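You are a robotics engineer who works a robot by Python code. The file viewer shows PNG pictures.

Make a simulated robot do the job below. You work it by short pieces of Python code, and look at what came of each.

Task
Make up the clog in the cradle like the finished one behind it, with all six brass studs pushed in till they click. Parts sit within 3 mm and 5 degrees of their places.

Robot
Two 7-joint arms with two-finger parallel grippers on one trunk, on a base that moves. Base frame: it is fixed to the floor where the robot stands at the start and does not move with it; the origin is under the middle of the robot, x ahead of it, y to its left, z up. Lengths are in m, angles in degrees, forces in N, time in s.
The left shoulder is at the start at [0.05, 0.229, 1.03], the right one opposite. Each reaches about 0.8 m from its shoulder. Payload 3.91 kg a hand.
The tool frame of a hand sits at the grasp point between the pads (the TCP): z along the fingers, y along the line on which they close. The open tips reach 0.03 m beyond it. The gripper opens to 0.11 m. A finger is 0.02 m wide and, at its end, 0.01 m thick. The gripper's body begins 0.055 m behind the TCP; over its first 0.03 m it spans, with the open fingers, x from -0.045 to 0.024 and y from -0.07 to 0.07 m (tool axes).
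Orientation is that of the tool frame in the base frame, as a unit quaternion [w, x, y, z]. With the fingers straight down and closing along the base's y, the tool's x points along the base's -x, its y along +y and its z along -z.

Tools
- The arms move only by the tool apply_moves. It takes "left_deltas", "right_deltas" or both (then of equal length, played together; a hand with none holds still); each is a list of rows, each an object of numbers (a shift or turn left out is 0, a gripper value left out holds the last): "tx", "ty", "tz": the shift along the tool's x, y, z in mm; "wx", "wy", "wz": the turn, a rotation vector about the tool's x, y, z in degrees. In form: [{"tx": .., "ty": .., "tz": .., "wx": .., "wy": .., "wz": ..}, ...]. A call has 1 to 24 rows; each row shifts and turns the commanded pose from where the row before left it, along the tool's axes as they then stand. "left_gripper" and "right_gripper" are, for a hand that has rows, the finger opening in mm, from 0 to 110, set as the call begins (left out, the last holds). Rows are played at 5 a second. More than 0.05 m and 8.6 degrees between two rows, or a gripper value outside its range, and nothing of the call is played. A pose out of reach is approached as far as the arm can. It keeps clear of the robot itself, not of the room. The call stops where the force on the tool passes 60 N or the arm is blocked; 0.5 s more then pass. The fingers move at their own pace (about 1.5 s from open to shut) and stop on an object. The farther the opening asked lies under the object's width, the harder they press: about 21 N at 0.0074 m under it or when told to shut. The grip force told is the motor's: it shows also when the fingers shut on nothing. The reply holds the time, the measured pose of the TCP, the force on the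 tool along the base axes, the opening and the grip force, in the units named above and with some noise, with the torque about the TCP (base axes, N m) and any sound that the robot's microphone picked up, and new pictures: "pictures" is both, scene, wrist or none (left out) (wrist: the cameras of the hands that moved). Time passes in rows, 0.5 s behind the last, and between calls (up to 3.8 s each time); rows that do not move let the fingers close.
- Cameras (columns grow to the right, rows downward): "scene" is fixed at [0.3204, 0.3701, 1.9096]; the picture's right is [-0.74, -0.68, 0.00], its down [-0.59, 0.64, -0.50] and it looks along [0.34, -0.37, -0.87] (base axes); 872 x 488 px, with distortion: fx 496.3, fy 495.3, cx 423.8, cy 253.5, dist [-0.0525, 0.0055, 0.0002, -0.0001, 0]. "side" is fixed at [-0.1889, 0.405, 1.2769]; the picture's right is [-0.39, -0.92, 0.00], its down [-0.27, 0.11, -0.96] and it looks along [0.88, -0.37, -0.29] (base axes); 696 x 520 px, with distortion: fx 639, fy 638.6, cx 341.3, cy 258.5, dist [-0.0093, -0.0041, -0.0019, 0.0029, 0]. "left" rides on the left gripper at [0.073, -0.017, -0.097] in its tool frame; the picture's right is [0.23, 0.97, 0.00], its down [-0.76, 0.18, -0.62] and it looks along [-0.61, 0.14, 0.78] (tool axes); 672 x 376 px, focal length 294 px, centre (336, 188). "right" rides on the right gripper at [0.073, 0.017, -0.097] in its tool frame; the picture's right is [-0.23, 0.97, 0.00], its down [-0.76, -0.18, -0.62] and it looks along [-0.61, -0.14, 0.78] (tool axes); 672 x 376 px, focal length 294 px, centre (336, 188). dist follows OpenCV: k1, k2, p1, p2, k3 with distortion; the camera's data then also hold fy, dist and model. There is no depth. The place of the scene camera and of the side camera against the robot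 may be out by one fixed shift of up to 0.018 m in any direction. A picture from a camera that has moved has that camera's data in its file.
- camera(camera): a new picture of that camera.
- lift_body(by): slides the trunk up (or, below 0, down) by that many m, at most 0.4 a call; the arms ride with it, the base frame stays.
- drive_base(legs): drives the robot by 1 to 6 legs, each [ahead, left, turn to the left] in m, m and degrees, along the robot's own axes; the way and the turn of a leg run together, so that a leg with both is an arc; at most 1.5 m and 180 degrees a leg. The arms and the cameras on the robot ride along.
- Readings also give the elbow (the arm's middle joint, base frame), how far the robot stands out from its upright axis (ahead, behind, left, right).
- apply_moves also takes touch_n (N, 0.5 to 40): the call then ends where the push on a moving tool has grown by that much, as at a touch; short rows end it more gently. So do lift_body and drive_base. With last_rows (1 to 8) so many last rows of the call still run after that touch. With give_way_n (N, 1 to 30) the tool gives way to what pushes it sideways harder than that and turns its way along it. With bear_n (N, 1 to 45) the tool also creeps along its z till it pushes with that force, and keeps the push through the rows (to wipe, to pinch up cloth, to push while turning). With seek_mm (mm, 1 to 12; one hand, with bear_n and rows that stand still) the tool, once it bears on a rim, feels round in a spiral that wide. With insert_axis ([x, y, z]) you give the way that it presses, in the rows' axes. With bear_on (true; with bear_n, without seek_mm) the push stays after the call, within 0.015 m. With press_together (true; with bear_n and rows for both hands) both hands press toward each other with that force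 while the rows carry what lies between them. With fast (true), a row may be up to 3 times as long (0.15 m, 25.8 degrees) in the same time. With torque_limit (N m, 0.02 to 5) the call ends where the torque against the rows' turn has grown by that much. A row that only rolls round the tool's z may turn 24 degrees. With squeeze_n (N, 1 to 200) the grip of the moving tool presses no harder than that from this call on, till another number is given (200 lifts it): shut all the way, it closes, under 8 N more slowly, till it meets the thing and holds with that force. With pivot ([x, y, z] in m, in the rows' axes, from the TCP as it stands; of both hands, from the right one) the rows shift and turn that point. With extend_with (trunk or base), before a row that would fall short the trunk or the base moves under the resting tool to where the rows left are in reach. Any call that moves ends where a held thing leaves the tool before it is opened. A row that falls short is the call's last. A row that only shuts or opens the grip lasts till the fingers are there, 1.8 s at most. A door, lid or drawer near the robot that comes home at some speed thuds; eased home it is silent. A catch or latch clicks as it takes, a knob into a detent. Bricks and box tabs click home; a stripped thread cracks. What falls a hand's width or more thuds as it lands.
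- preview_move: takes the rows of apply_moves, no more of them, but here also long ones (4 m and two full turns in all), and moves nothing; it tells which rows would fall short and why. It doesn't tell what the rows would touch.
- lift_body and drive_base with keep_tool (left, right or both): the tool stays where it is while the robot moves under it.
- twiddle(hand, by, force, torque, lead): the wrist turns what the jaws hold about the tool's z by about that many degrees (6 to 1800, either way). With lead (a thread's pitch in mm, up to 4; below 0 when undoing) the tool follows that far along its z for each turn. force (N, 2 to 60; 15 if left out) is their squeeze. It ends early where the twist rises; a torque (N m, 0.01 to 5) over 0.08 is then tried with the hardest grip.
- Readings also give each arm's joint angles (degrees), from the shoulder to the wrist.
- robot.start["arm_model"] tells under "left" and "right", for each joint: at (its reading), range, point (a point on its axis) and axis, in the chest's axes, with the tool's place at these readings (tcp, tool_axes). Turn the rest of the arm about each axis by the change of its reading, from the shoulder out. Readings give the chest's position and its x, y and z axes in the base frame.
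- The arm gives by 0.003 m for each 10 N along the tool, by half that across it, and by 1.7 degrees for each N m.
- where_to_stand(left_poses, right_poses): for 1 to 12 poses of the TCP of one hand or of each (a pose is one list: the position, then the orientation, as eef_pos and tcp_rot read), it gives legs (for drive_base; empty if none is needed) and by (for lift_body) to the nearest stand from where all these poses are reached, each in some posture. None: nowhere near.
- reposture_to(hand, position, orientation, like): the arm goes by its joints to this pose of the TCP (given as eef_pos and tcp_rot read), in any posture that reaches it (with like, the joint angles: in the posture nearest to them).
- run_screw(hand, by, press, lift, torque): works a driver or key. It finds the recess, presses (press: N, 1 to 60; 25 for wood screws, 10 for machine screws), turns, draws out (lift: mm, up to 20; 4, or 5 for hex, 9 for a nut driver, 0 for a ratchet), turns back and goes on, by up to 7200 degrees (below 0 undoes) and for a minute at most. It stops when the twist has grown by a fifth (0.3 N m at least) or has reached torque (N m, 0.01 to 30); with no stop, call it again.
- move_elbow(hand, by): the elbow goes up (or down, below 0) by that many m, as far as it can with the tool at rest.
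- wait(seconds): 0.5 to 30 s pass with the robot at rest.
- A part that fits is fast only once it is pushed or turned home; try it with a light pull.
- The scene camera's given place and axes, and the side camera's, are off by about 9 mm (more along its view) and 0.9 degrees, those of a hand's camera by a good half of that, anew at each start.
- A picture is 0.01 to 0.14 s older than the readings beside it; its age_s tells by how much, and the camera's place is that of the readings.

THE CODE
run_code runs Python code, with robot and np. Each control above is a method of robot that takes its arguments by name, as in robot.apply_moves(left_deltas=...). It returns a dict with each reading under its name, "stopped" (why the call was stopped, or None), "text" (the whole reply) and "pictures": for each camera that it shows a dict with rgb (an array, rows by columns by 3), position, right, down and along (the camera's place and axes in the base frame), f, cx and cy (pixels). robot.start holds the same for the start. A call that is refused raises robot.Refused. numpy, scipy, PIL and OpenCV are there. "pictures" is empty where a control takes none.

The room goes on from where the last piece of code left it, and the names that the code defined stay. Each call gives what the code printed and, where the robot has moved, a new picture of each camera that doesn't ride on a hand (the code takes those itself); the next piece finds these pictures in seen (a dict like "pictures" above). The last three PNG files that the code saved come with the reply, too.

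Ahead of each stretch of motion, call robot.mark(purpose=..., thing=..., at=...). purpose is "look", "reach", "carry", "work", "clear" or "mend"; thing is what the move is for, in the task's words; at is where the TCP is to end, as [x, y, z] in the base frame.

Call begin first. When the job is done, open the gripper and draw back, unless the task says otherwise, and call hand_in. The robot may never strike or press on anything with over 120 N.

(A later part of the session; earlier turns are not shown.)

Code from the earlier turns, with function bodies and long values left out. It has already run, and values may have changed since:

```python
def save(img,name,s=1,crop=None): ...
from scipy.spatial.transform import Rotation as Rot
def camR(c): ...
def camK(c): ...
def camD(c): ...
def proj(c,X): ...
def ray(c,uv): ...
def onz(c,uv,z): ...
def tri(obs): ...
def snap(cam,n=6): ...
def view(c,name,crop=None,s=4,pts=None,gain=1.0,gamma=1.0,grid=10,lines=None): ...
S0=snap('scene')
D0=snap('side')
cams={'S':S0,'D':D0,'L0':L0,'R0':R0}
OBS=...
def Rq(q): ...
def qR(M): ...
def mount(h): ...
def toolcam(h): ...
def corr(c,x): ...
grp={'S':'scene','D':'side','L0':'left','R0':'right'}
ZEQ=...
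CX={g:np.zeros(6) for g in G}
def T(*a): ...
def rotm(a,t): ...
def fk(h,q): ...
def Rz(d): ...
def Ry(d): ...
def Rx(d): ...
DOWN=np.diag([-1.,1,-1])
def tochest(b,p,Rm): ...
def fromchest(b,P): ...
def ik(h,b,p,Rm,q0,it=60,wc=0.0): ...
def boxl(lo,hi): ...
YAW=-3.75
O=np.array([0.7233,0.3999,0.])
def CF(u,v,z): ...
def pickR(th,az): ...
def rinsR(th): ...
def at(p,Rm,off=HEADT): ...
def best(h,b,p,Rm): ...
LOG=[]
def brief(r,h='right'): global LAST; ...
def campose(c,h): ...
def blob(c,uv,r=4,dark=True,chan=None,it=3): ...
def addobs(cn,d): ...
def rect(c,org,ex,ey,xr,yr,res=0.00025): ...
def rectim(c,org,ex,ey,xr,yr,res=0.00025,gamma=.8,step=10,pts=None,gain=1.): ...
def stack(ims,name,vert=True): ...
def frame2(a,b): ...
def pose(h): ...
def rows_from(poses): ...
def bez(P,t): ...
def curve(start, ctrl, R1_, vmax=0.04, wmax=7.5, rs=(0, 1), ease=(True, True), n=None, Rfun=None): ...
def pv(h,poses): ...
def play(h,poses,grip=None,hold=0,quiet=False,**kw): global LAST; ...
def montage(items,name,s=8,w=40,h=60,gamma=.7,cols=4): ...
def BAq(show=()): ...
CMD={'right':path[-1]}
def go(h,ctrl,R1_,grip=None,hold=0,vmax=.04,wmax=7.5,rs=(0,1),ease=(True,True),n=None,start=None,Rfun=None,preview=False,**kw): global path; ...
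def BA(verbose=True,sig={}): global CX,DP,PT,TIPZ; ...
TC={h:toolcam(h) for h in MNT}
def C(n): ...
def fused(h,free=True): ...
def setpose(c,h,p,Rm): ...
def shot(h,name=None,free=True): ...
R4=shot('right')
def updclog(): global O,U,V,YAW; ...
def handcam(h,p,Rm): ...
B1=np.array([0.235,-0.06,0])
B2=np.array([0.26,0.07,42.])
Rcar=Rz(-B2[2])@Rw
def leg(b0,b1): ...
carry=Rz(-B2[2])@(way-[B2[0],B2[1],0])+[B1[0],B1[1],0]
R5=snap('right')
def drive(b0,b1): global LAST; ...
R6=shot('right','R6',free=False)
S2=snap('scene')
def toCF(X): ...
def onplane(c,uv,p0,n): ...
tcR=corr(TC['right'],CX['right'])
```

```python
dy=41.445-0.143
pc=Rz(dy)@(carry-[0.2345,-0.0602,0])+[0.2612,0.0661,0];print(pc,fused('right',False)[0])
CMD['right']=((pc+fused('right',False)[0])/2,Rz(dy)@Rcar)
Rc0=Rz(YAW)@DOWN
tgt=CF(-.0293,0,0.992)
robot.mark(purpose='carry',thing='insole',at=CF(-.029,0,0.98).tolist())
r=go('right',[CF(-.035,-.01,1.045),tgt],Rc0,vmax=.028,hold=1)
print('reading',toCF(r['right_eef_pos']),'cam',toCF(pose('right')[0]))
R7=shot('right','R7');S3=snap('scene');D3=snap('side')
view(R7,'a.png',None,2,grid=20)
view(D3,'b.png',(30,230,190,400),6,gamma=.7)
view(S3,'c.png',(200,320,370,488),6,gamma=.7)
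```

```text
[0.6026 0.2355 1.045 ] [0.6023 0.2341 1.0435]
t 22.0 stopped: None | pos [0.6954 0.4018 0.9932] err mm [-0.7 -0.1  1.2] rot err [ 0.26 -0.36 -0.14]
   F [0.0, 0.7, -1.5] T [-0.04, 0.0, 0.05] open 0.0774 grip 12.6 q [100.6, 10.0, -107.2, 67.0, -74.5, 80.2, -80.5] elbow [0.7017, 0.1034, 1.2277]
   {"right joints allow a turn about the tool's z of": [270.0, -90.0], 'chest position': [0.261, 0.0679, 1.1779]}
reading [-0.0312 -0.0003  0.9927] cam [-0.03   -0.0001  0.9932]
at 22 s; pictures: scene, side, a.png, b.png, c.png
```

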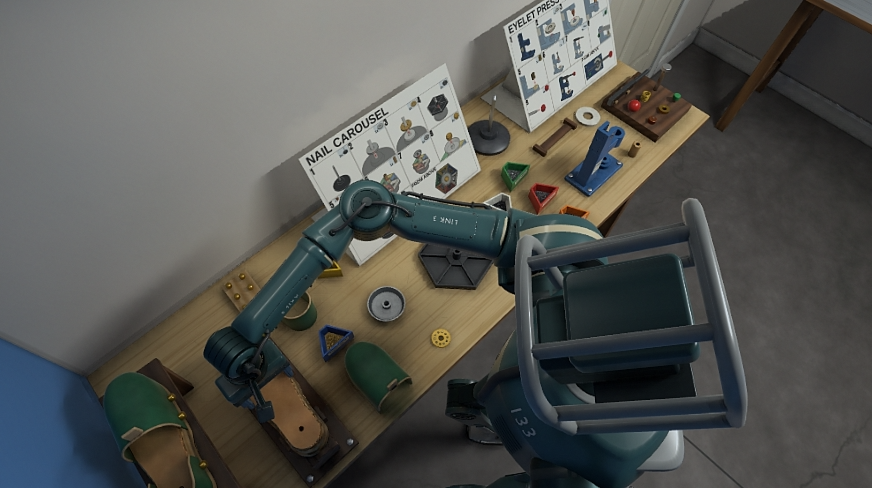

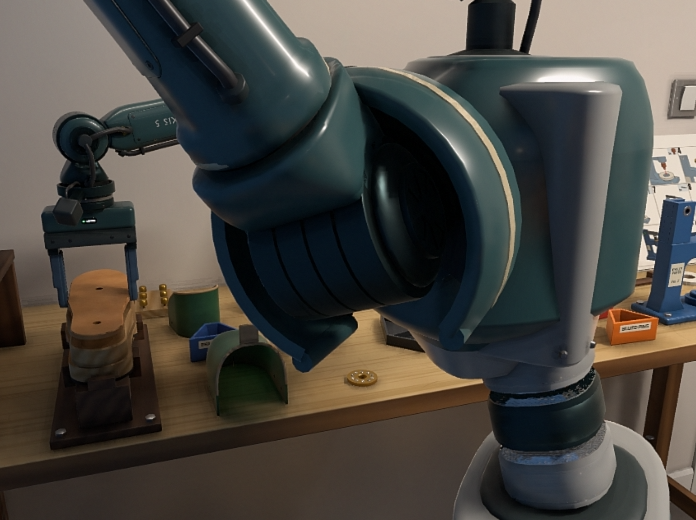

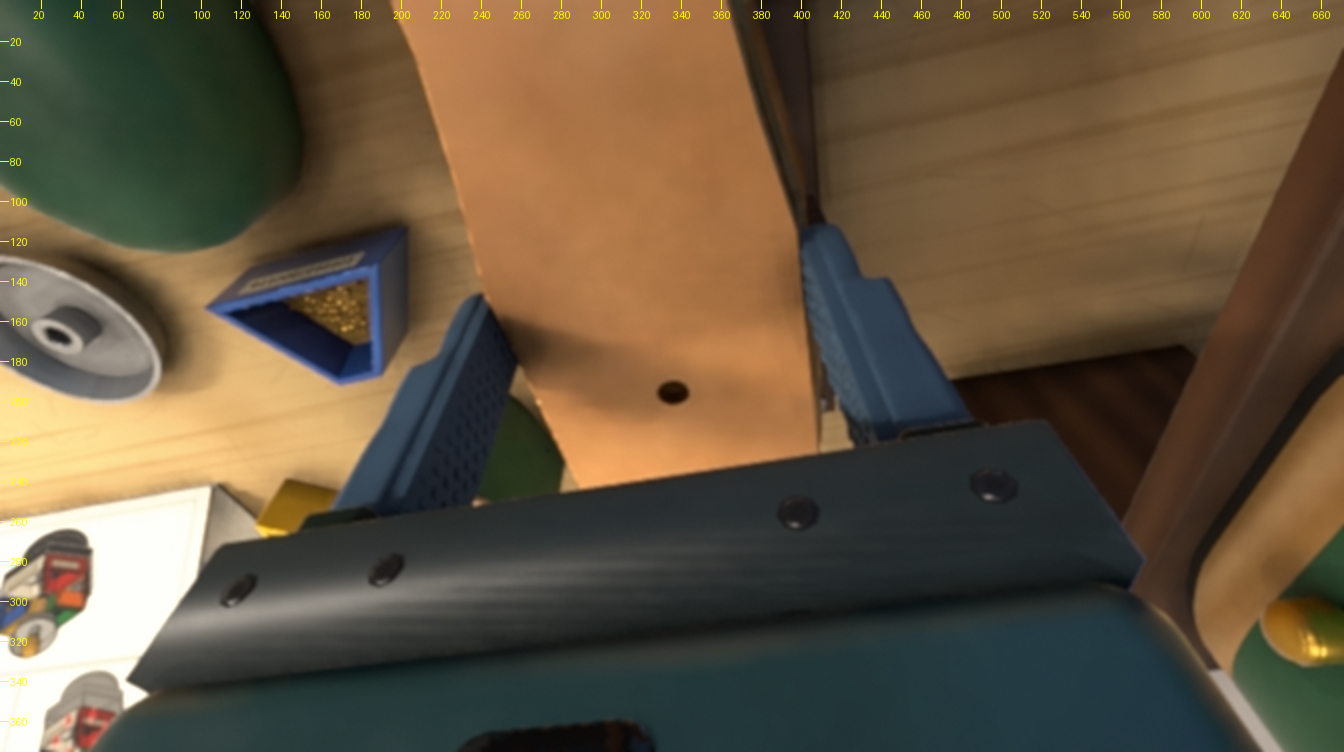

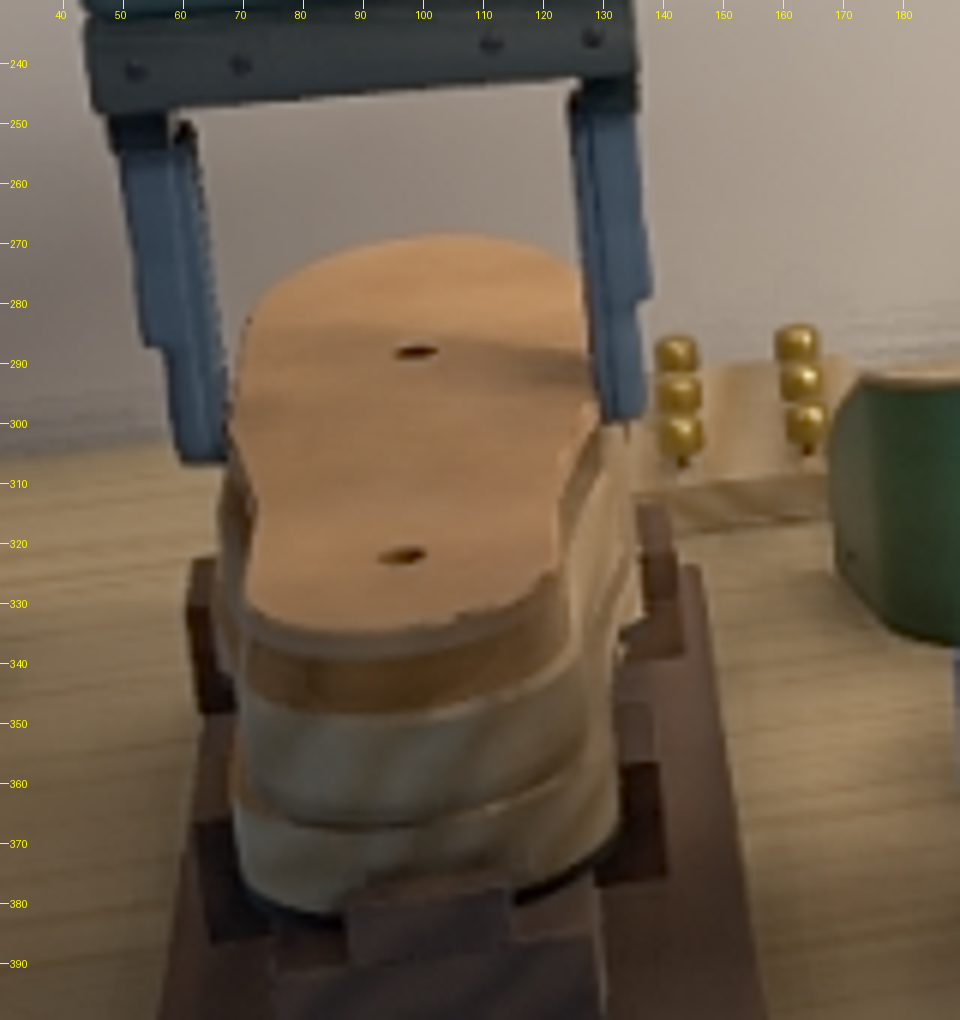

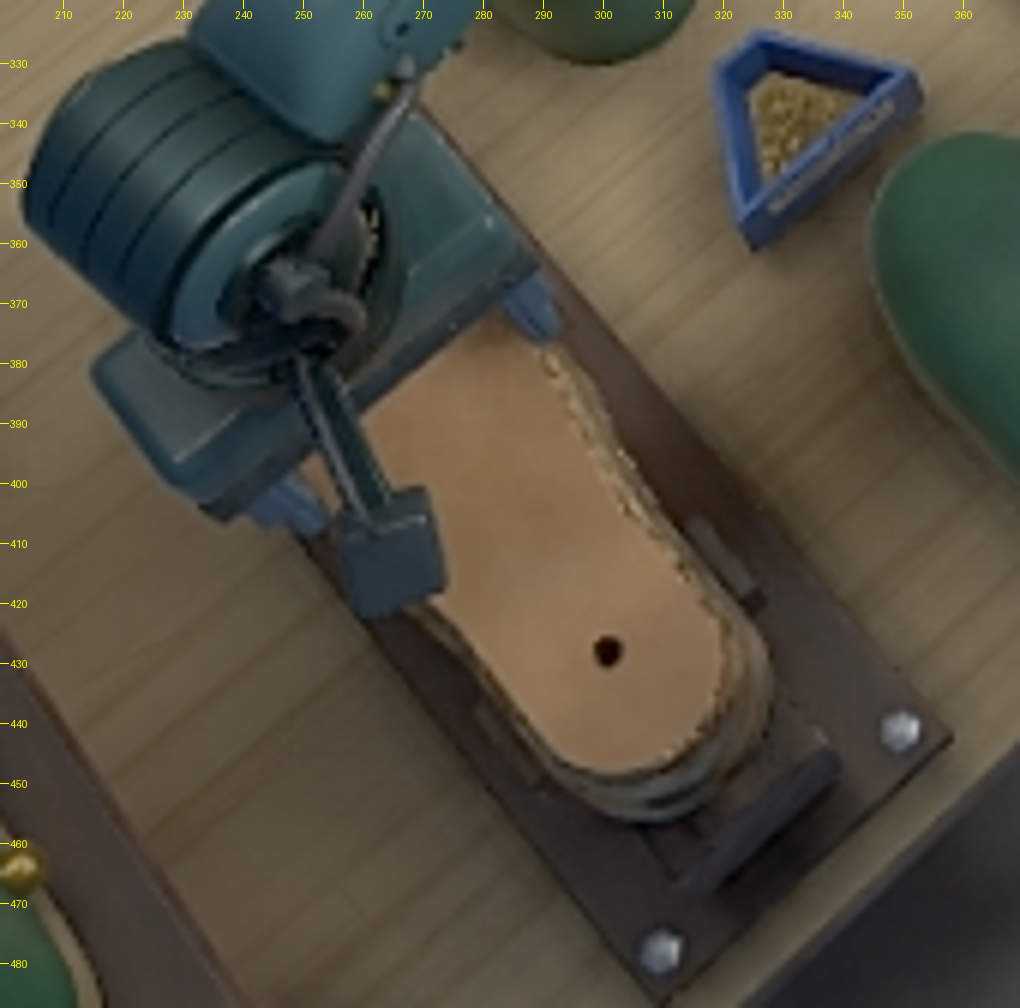

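```python
S,D=C('S'),C('D')
pHs=blob(S0,(301.7,429),r=4);pHd=blob(D0,(97.6,333.6),r=5);pTd=blob(D0,(99,298.3),r=5);pTs=blob(S0,(261,378),r=4)
hHs=blob(S3,(300.8,428),r=4);hHd=blob(D3,(96.5,322),r=5);hTd=blob(D3,(98.8,288),r=5)
print(pHs,pHd,pTd,pTs,hHs,hHd,hTd)
Xp=tri([(S,pHs),(D,pHd)]);Xh=tri([(S,hHs),(D,hHd)]);print(toCF(Xp[0]),Xp[1],toCF(Xh[0]),Xh[1])
print('toe peg',toCF(tri([(S,pTs),(D,pTd)])[0]),'toe hole',toCF(onplane(D,hTd,CF(0,0,0),U)))
```

```text
(301.77, 429.22) (97.49, 334.4) (99.11, 299.04) (261.43, 378.07) (300.88, 428.11) (97.13, 322.31) (98.84, 288.31)
[-0.1304  0.0001  0.9511] [array([ 0., -0.]), array([-0.1,  0. ])] [-0.1323 -0.001   0.9675] [array([ 0.1, -0.1]), array([-0.2,  0. ])]
toe peg [-0.0008 -0.0001  0.9511] toe hole [-0.     -0.0014  0.9667]
at 22 s; pictures: none, as the robot has not moved
```

```python
tgt=CF(-.0293+.0015,.0011,0.9765)
r=go('right',[CF(-.0293+.0015,.0011,0.990),CF(-.0293+.0015,.0011,0.986),tgt],Rc0,n=7,touch_n=4)
print('reading',toCF(r['right_eef_pos']),'cam',toCF(pose('right')[0]))
R8=shot('right',free=False);S4=snap('scene');D4=snap('side')
montage([(R7,(336,195)),(R8,(336,195)),(D4,(98,316)),(S4,(300,430))],'a.png',s=7,w=50,h=70,gamma=.7)
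view(R8,'b.png',None,2,grid=20)
```

```text
t 23.8 stopped: stopped in row 6 (right hand): the force on the tool changed by as much as was asked; the commanded pose now lies on the row's line, as far along as the tool got | pos [0.6972 0.4036 0.9839] err mm [-0.5  0.7  7.4] rot err [ 0.12 -0.33 -0.29]
   F [0.5, 0.5, 0.0] T [-0.04, 0.02, -0.02] open 0.0774 grip 12.1 q [99.6, 9.8, -107.4, 66.2, -75.0, 79.6, -80.9] elbow [0.6995, 0.1054, 1.2228]
   {"right joints allow a turn about the tool's z of": [270.0, -90.0], 'chest position': [0.2609, 0.0678, 1.1779], 'stopped in row 6 (right hand)': "the force on the tool changed by as much as was asked; the commanded pose now lies on the row's line, as far along as the tool got"}
reading [-0.0298  0.0002  0.9843] cam [-0.0283  0.0018  0.9839]
at 24 s; pictures: scene, side, a.png, b.png
```

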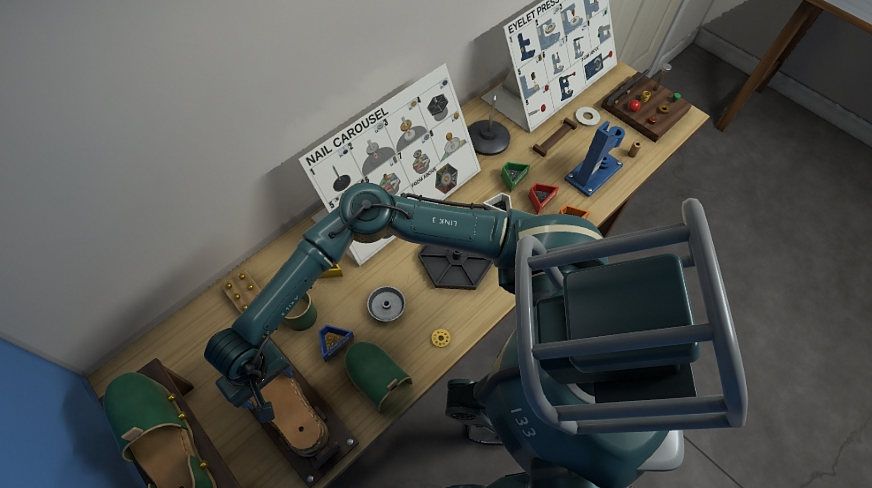

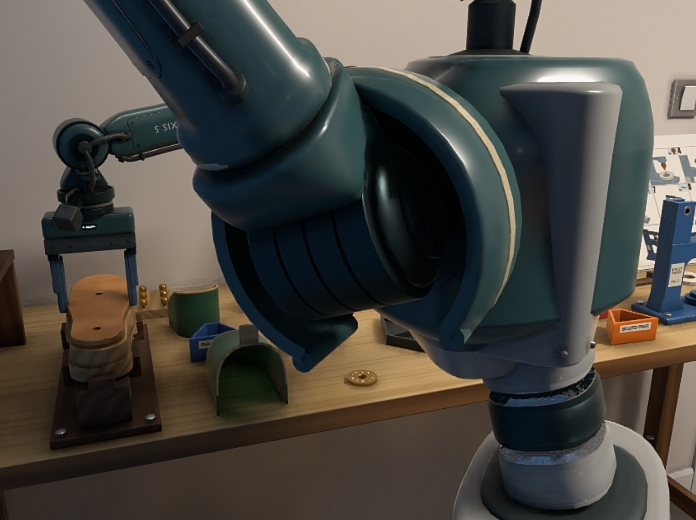

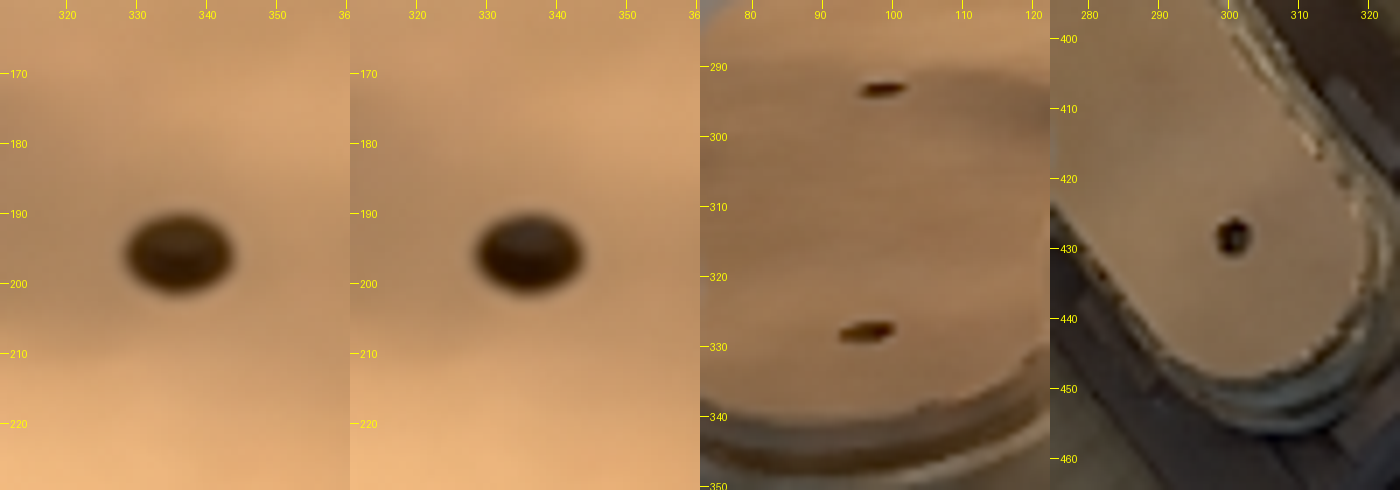

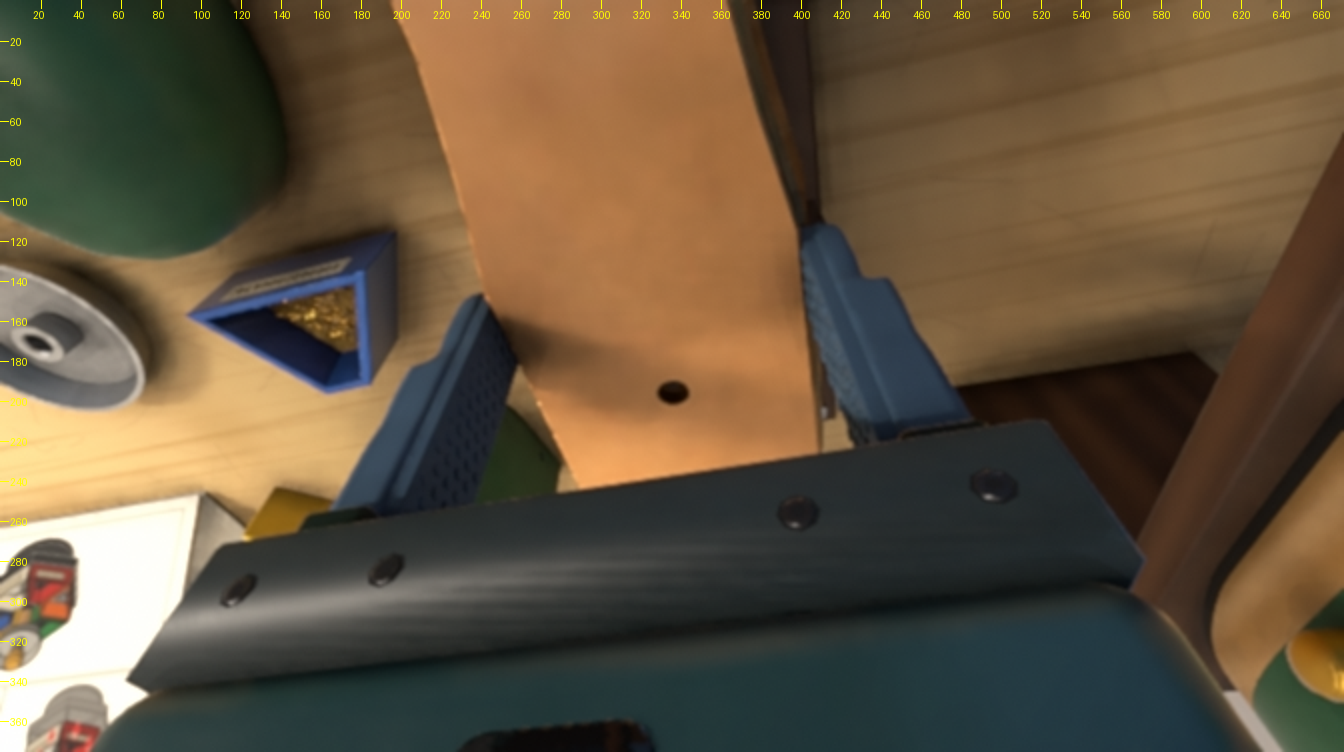

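```python
S4=snap('scene',16);D4=snap('side',16);R8=shot('right',free=False)
hHs=blob(S4,(300.8,428),r=4);hHd=blob(D4,(96.5,328),r=5);hTd=blob(D4,(98.8,293),r=5)
Xh=tri([(S,hHs),(D,hHd)]);print(hHs,hHd,hTd,toCF(Xh[0]),Xh[1],'toe hole',toCF(onplane(D,hTd,CF(0,0,0),U)))
ims=[rectim(dict(S,rgb=S0['rgb']),CF(-.13,0,.954),U,V,(-.05,.015),(-.04,.04),res=.00015,step=5,gamma=.7),rectim(dict(S,rgb=S3['rgb']),CF(-.13,0,.9675),U,V,(-.05,.015),(-.04,.04),res=.00015,step=5,gamma=.6),rectim(dict(S,rgb=S4['rgb']),CF(-.13,0,.959),U,V,(-.05,.015),(-.04,.04),res=.00015,step=5,gamma=.6)]
stack(ims,'a.png',False)
ims=[rectim(dict(D,rgb=x['rgb']),CF(u,0,0),-V,[0,0,1],(-.012,.012),(.942,.974),res=.0001,step=2,gamma=.7) for u in(-.13,0) for x in(D0,D3,D4)]
stack(ims,'b.png',False)
view(R8,'c.png',(322,184,350,208),30,gain=3.5,gamma=.8,grid=2)
```

```text
(300.69, 428.44) (96.65, 327.99) (98.55, 293.36) [-0.1303  0.0002  0.9595] [array([ 0., -0.]), array([-0.1,  0. ])] toe hole [ 0.     -0.0002  0.9593]
at 24 s; pictures: a.png, b.png, c.png
```

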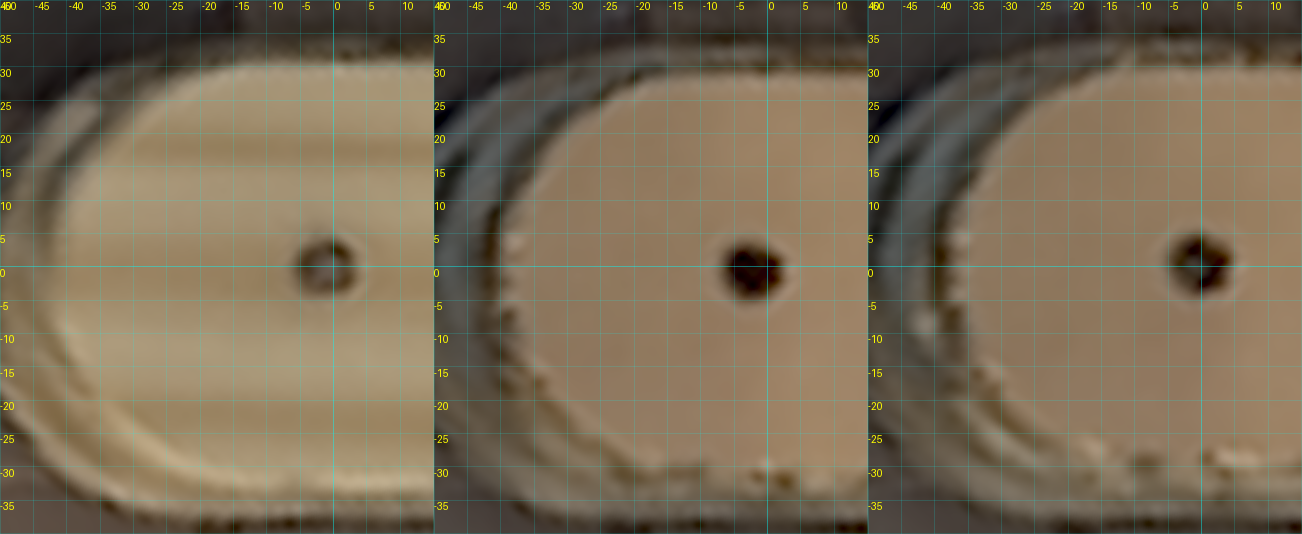

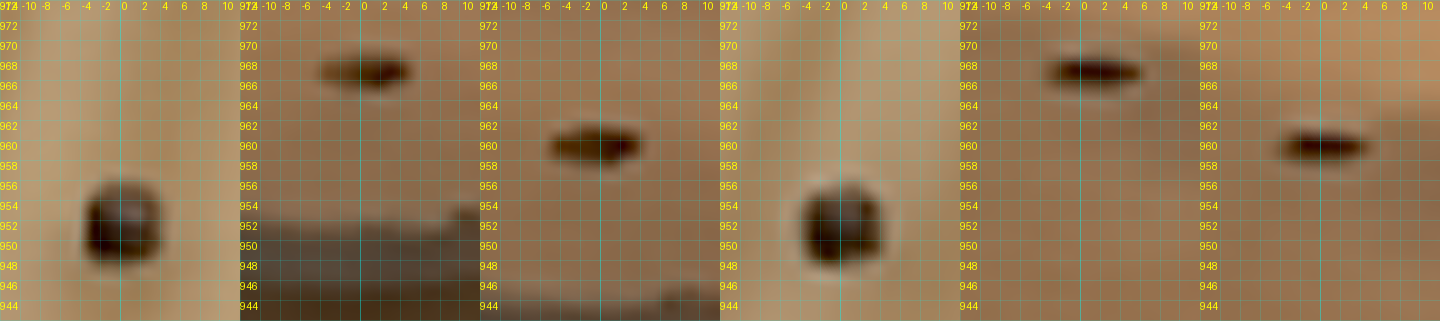

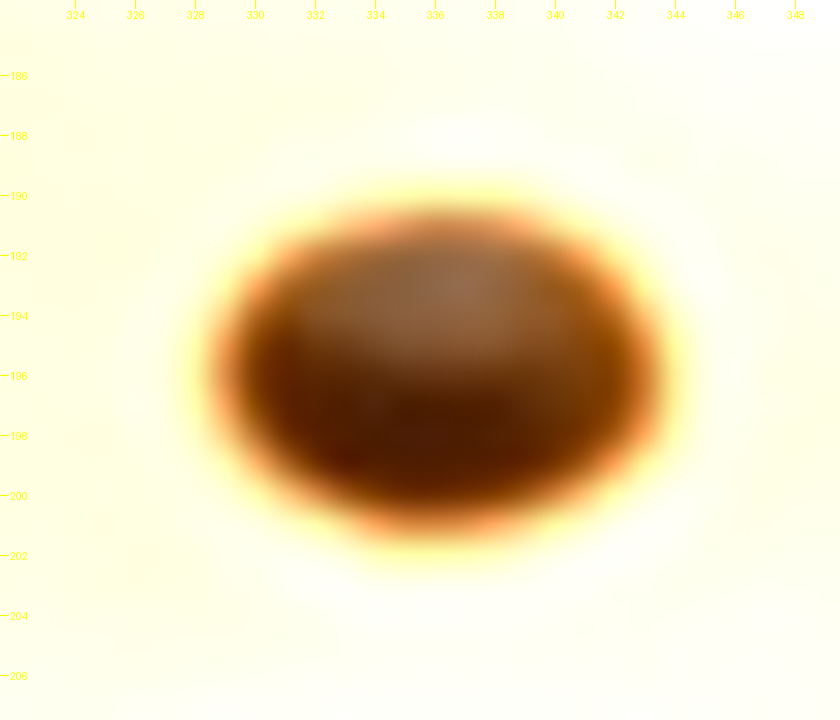

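```python
def rel(h,rows,grip=None,**kw):
    global LAST
    a={h+'_deltas':rows}
    if grip is not None:a[h+'_gripper']=grip
    r=robot.apply_moves(**a,**kw);LAST=r;LOG.append({k:v for k,v in r.items() if k!='pictures'})
    p,Rm=fused(h,False);print('t',r['clock'],'stopped:',r['stopped'],'| pos',p,'CF',toCF(p))
    print('   F',r[h+'_force'],'T',r[h+'_torque'],'open',r[h+'_opening'],'grip',r[h+'_finger_force'],'q',r[h+'_joint angles'])
    print('  ',{k:v for k,v in r.items() if not(k.startswith('left_') or k.startswith('right_') or k.startswith('stopped') or 'joints allow' in k or k in('text','pictures','clock','chest axes','stands out','trunk travel left (down, up)','robot x, y, heading'))})
    return r
r=rel('right',[dict(wz=-0.4,ty=0.05),dict(tz=0.5)]+[dict(tz=1.0)]*8,touch_n=6)
R8=shot('right',free=False);S4=snap('scene');D4=snap('side')
montage([(R7,(336,195)),(R8,(336,195)),(D4,(98,316)),(S4,(300,430))],'a.png',s=7,w=50,h=70,gamma=.7)
```

```text
t 25.7 stopped: stopped in row 7 (right hand): the force on the tool changed by as much as was asked; the commanded pose now lies on the row's line, as far along as the tool got | pos [0.6979 0.4026 0.9841] CF [-0.0276  0.0008  0.9841]
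   F [-0.5, 0.5, 0.7] T [-0.05, -0.03, -0.05] open 0.0774 grip 12.7 q [99.5, 9.8, -107.3, 66.0, -75.0, 79.8, -81.7]
   {'chest position': [0.2609, 0.0679, 1.1779]}
at 26 s; pictures: scene, side, a.png
```

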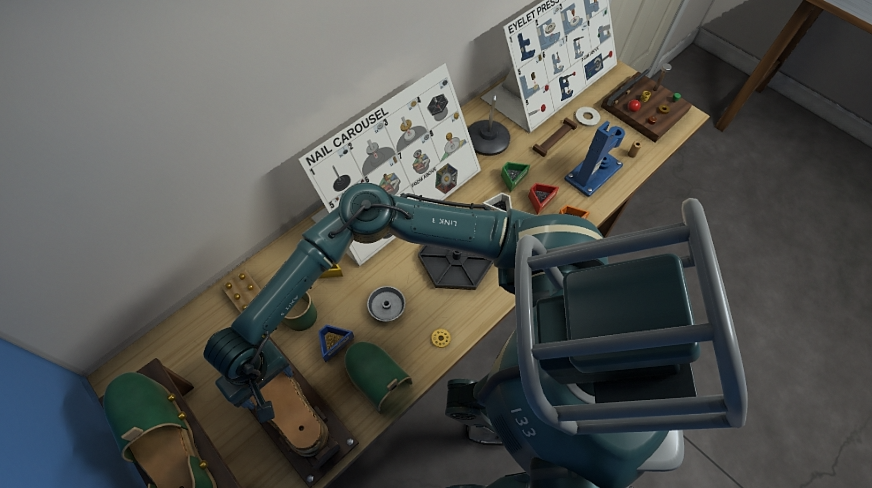

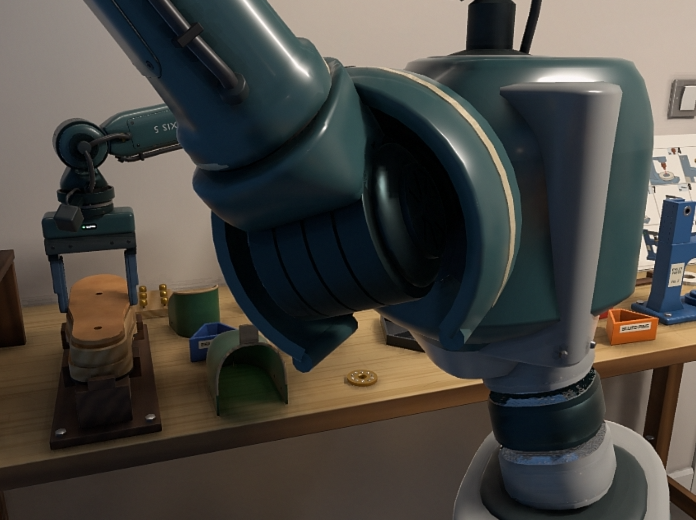

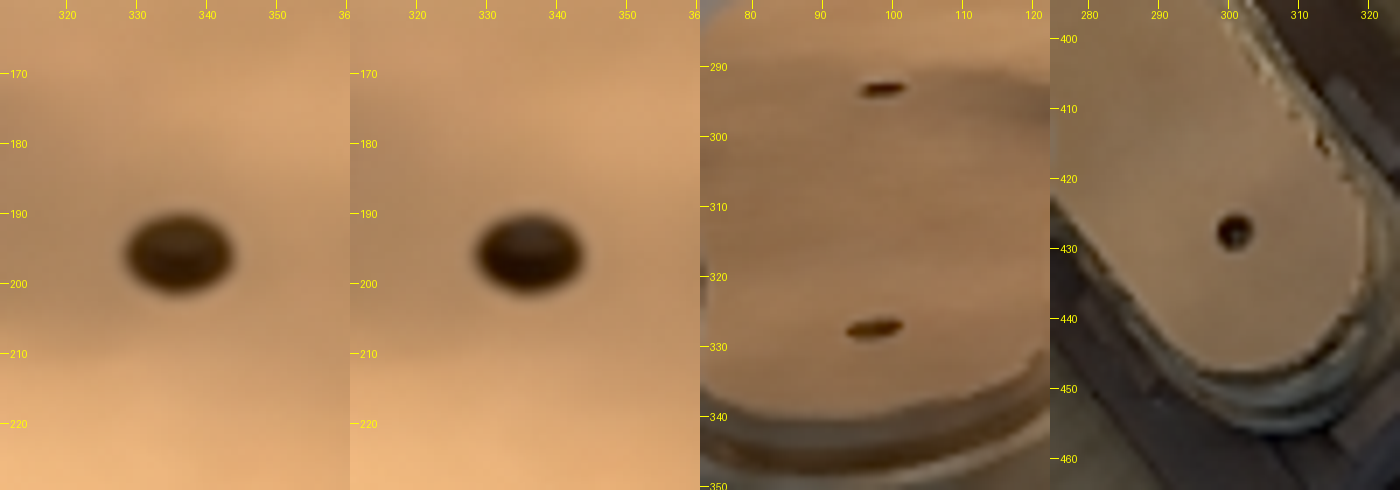

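```python
def inscheck():
    global S4,D4
    S4=snap('scene',16);D4=snap('side',16)
    hHs=blob(S4,(300.8,428),r=4);hHd=blob(D4,(97,328),r=5);hTd=blob(D4,(98.8,293),r=5)
    Xh=tri([(S,hHs),(D,hHd)]);print(hHs,hHd,hTd,toCF(Xh[0]),Xh[1],'toe hole',toCF(onplane(D,hTd,CF(0,0,0),U)))
    ims=[rectim(dict(S,rgb=S0['rgb']),CF(-.13,0,.9545),U,V,(-.015,.015),(-.015,.015),res=.00006,step=2,gamma=.7),rectim(dict(S,rgb=S4['rgb']),CF(-.13,0,Xh[0][2]),U,V,(-.015,.015),(-.015,.015),res=.00006,step=2,gamma=.6)]
    stack(ims,'a.png',False)
    ims=[rectim(dict(D,rgb=x['rgb']),CF(u,0,0),-V,[0,0,1],(-.012,.012),(.942,.966),res=.00007,step=2,gamma=.7) for u in(-.13,0) for x in(D0,D4)]
    stack(ims,'b.png',False)
inscheck()
print(np.degrees(Rot.from_matrix(fused('right',False)[1]@Rc0.T).as_rotvec()))
stack([rectim(dict(tcR,rgb=x['rgb']),[0,0,.0245],[-1,0,0],[0,1,0],(.02,.04),(-.008,.008),res=.00004,step=1,gain=2.5) for x in (R6,R8)],'c.png',False)
```

```text
(300.84, 427.68) (97.52, 327.6) (98.55, 293.34) [-0.1294 -0.0008  0.9595] [array([ 0., -0.]), array([-0.1,  0. ])] toe hole [ 0.     -0.0002  0.9593]
[-0.0267 -0.1088  0.3396]
at 26 s; pictures: a.png, b.png, c.png
```

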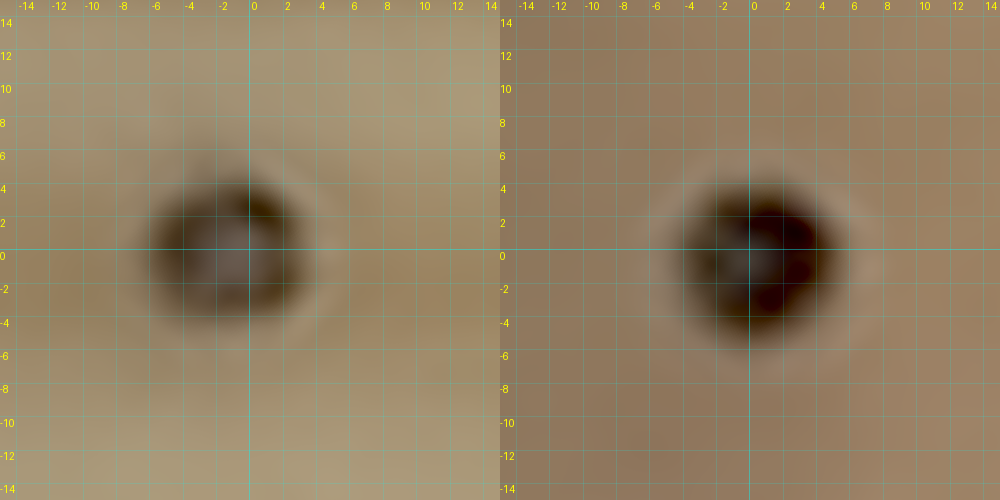

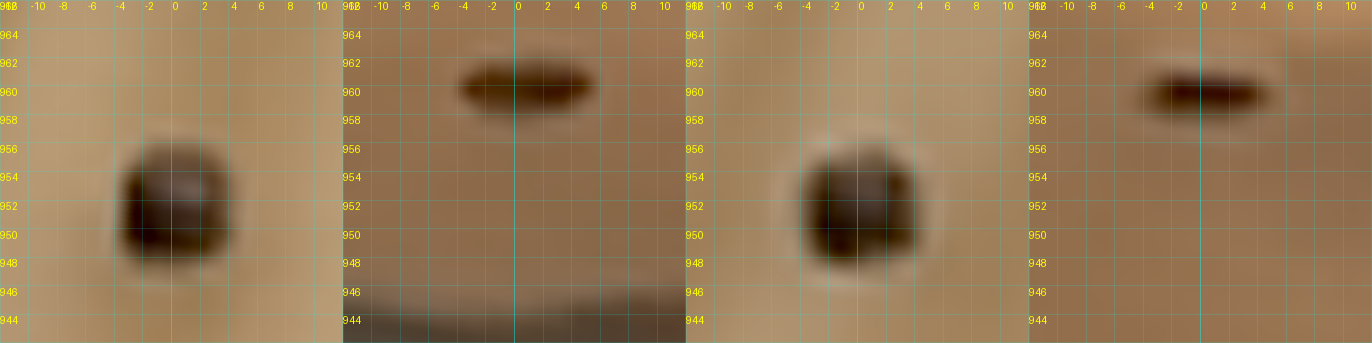

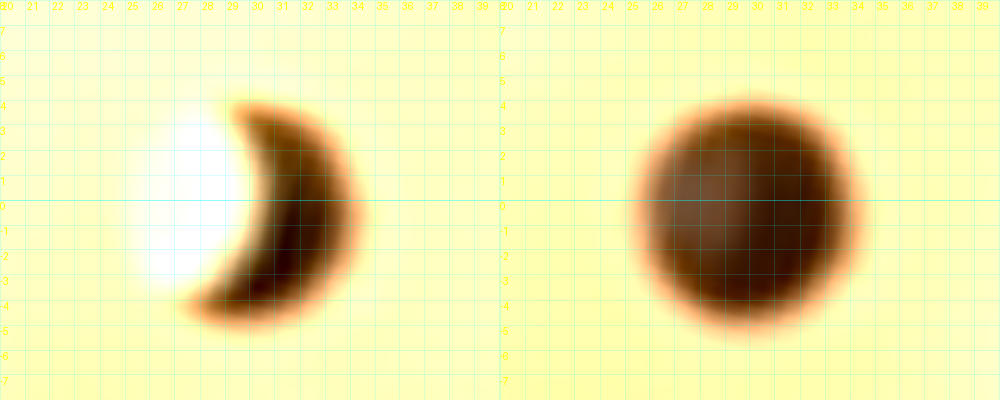

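```python
r=rel('right',[dict(wz=0.33,ty=0.3,tx=0.9,tz=-0.3),dict(tx=0)])
inscheck()
```

```text
t 26.1 stopped: None | pos [0.6967 0.4029 0.9842] CF [-0.0288  0.001   0.9842]
   F [0.5, -1.4, 0.0] T [0.02, -0.01, 0.05] open 0.0774 grip 12.1 q [99.5, 9.7, -107.3, 65.8, -74.9, 79.9, -81.2]
   {'chest position': [0.261, 0.0678, 1.1779]}
(300.5, 428.32) (96.62, 327.88) (98.46, 293.42) [-0.1298  0.0003  0.9595] [array([ 0.1, -0.1]), array([-0.1,  0. ])] toe hole [-0.     -0.0001  0.9592]
at 26 s; pictures: scene, side, a.png, b.png
```

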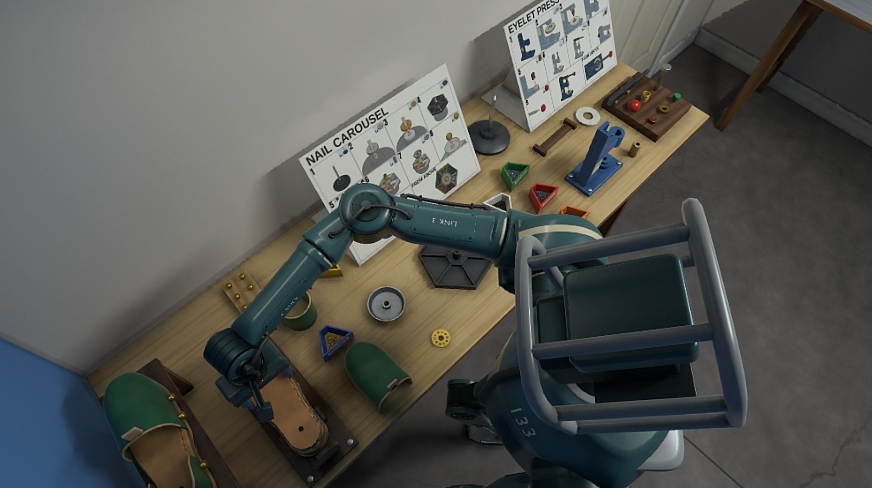

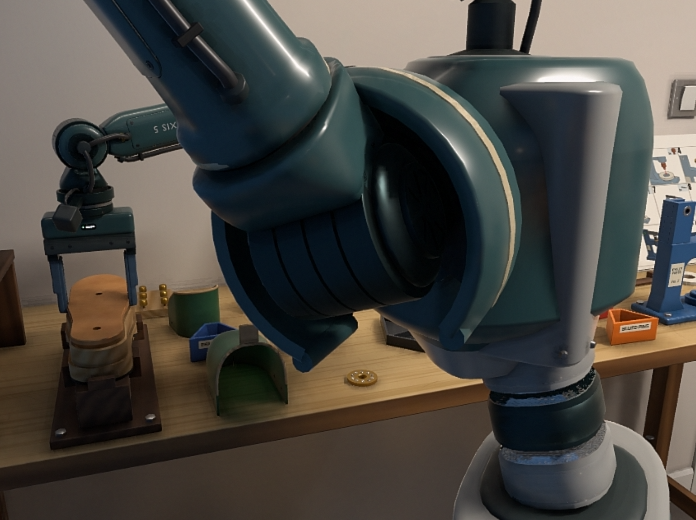

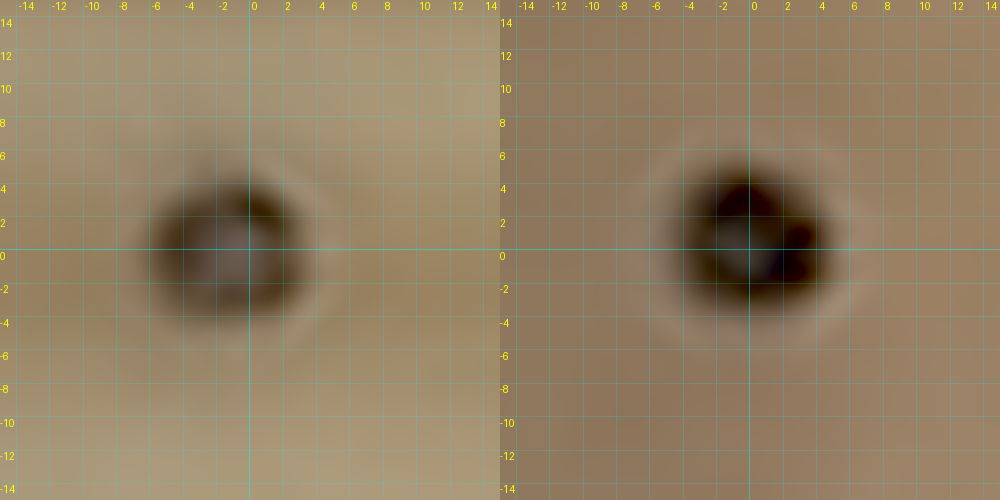

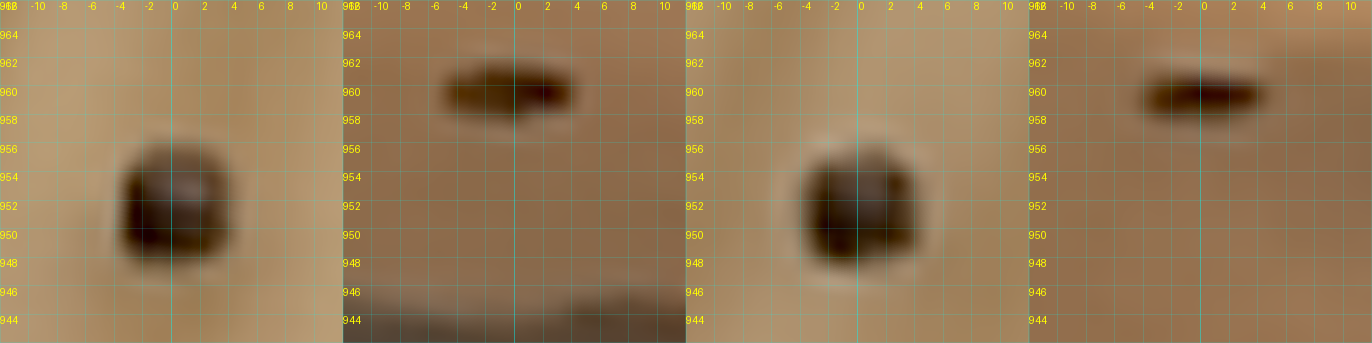

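```python
robot.mark(purpose='work',thing='insole',at=CF(-.0295,0.001,0.979).tolist())
r=rel('right',[dict(tx=0)]*3,bear_n=8,seek_mm=2)
print(r['text'])
R8=shot('right',free=False);S4=snap('scene');D4=snap('side')
montage([(R7,(336,195)),(R8,(336,195)),(D4,(98,316)),(S4,(300,430))],'a.png',s=7,w=50,h=70,gamma=.7)
view(R8,'b.png',None,2,grid=20)
```

```text
t 43.2 stopped: None | pos [0.6958 0.4006 0.9836] CF [-0.0295 -0.0013  0.9836]
   F [2.7, 0.8, 8.2] T [-0.21, 0.06, -0.11] open 0.0774 grip 12.5 q [98.8, 10.1, -105.9, 66.3, -76.3, 80.6, -81.1]
   {'the right tool went since the first touch': [0.0, -0.0016, 0.0], 'chest position': [0.2608, 0.0674, 1.178]}
clock: 43.2
left_eef_pos: [0.3634, 0.5769, 1.3626]
left_tcp_rot: [0.0, -0.354, 0.935, 0.0]
left_force: [1.0, 1.2, 0.3]
left_mean force: [0.05, 0.05, -0.04]
left_torque: [-0.01, 0.0, 0.01]
left_opening: 0.1101
left_finger_force: 0.1
left_joint angles: [-20.0, 146.4, 42.1, 66.8, 137.9, -113.2, 18.8]
left_elbow: [0.121, 0.4613, 1.4205]
right_eef_pos: [0.6956, 0.4002, 0.9838]
right_tcp_rot: [0.002, 0.031, 1.0, 0.0]
right_force: [2.7, 0.8, 8.2]
right_mean force: [-0.48, -0.6, 7.54]
right_torque: [-0.21, 0.06, -0.11]
right_opening: 0.0774
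right_finger_force: 12.5
right_joint angles: [98.8, 10.1, -105.9, 66.3, -76.3, 80.6, -81.1]
right_elbow: [0.7046, 0.1021, 1.2169]
right joints allow a turn about the tool's z of: [260.0, -90.0]
the right tool went since the first touch: [0.0, -0.0016, 0.0]
trunk travel left (down, up): [-0.397, 0.106]
robot x, y, heading: [0.2637, 0.0657, 41.3]
stands out: [0.603, 0.295, 0.461, 0.335]
chest position: [0.2608, 0.0674, 1.178]
chest axes: [[0.7496, 0.6619, 0.0004], [-0.6619, 0.7496, 0.0002], [-0.0002, -0.0004, 1.0]]
at 43 s; pictures: scene, side, a.png, b.png
```

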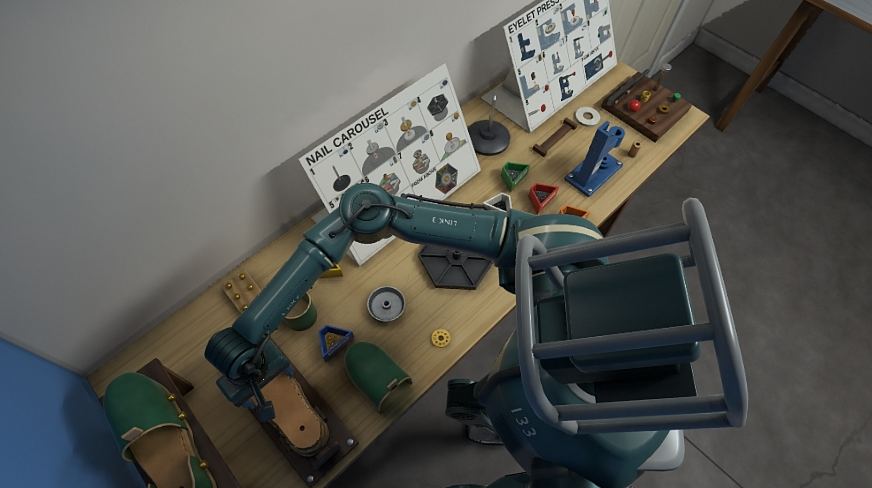

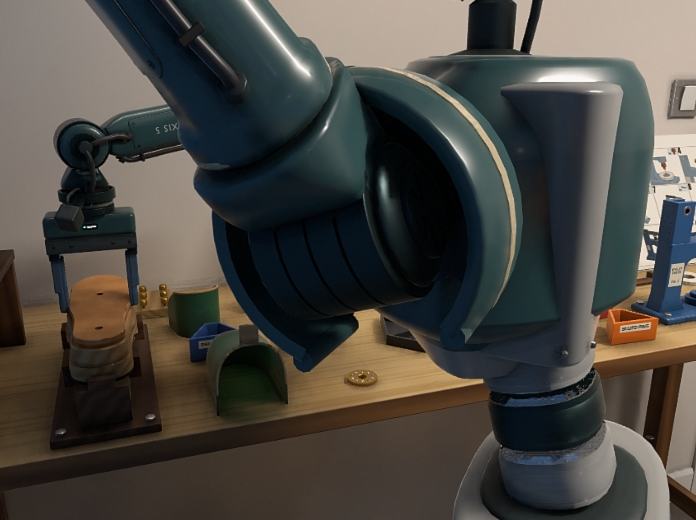

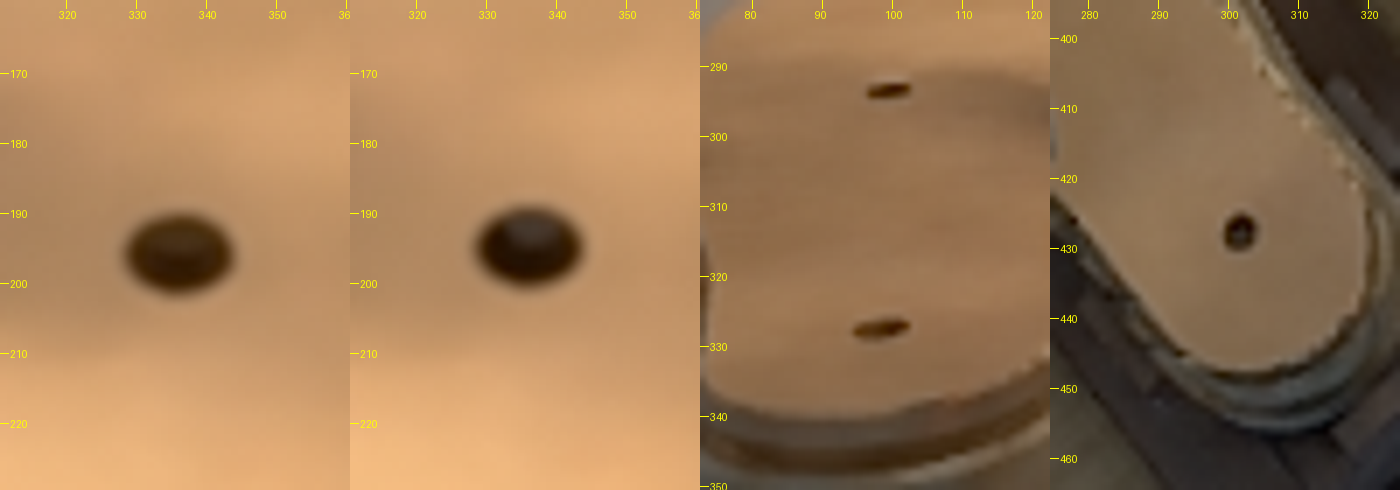

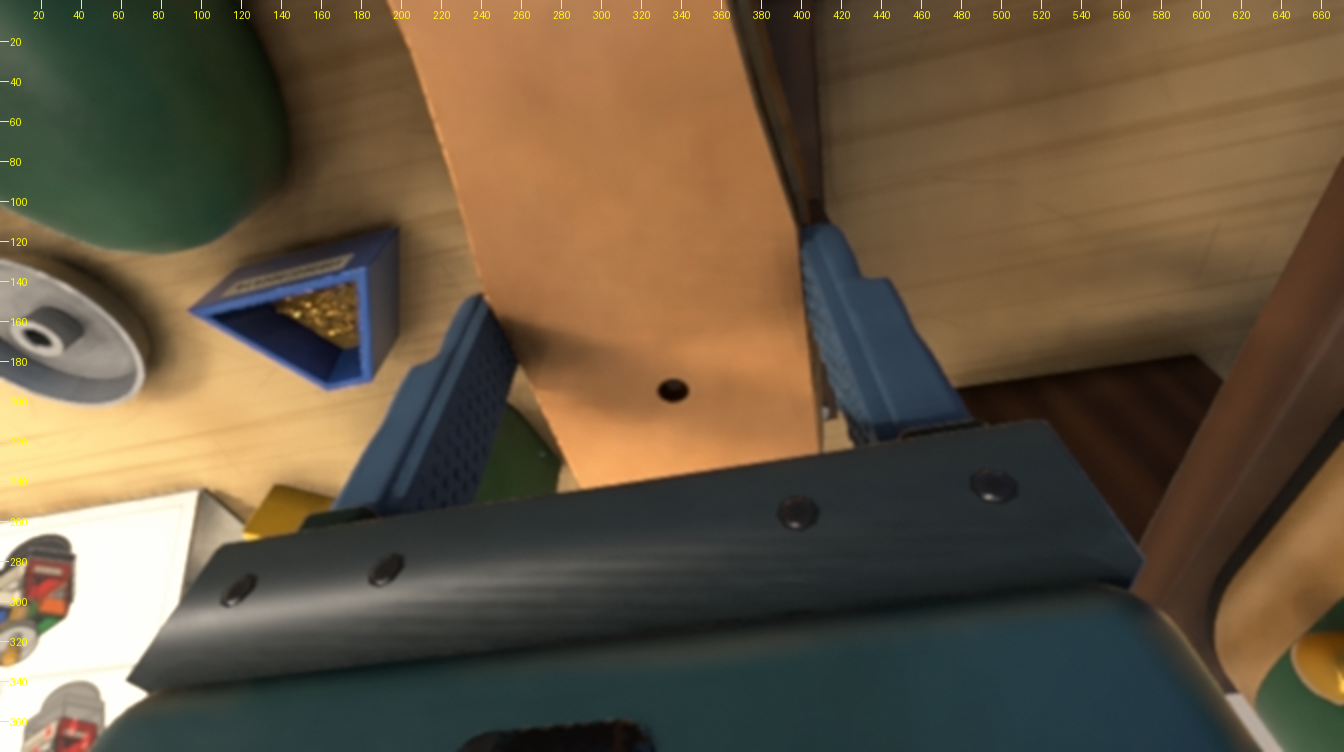

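```python
D5=snap('side',16);S5=snap('scene',16)
montage([(D0,(100,335)),(D3,(100,335)),(D5,(100,335))],'a.png',s=5,w=94,h=130,gamma=.65)
p,Rm=fused('right',False)
gl=[boxl((-.01,-.0487,-.055),(.01,-.0387,.03)),boxl((-.01,.0387,-.055),(.01,.0487,.03))]
ls=[proj(D,p+g@Rm.T) for g in gl]+[proj(D,[CF(u,v,.9494) for u,v in[(-.045,.042),(.04,.042),(.04,-.042),(-.045,-.042),(-.045,.042)]])]
view(D5,'b.png',(50,275,145,335),13,gamma=.6,lines=ls)
view(D5,'c.png',(50,275,145,335),13,gamma=.6)
for l in LOG[-6:]:print(l['clock'],l['right_force'],l['right_torque'],l.get('right_mean force'))
```

```text
19.6 [-0.5, -0.4, 0.1] [0.03, 0.0, -0.01] None
22.0 [0.0, 0.7, -1.5] [-0.04, 0.0, 0.05] None
23.8 [0.5, 0.5, 0.0] [-0.04, 0.02, -0.02] None
25.7 [-0.5, 0.5, 0.7] [-0.05, -0.03, -0.05] None
26.1 [0.5, -1.4, 0.0] [0.02, -0.01, 0.05] None
43.2 [2.7, 0.8, 8.2] [-0.21, 0.06, -0.11] [-0.48, -0.6, 7.54]
at 43 s; pictures: a.png, b.png, c.png
```

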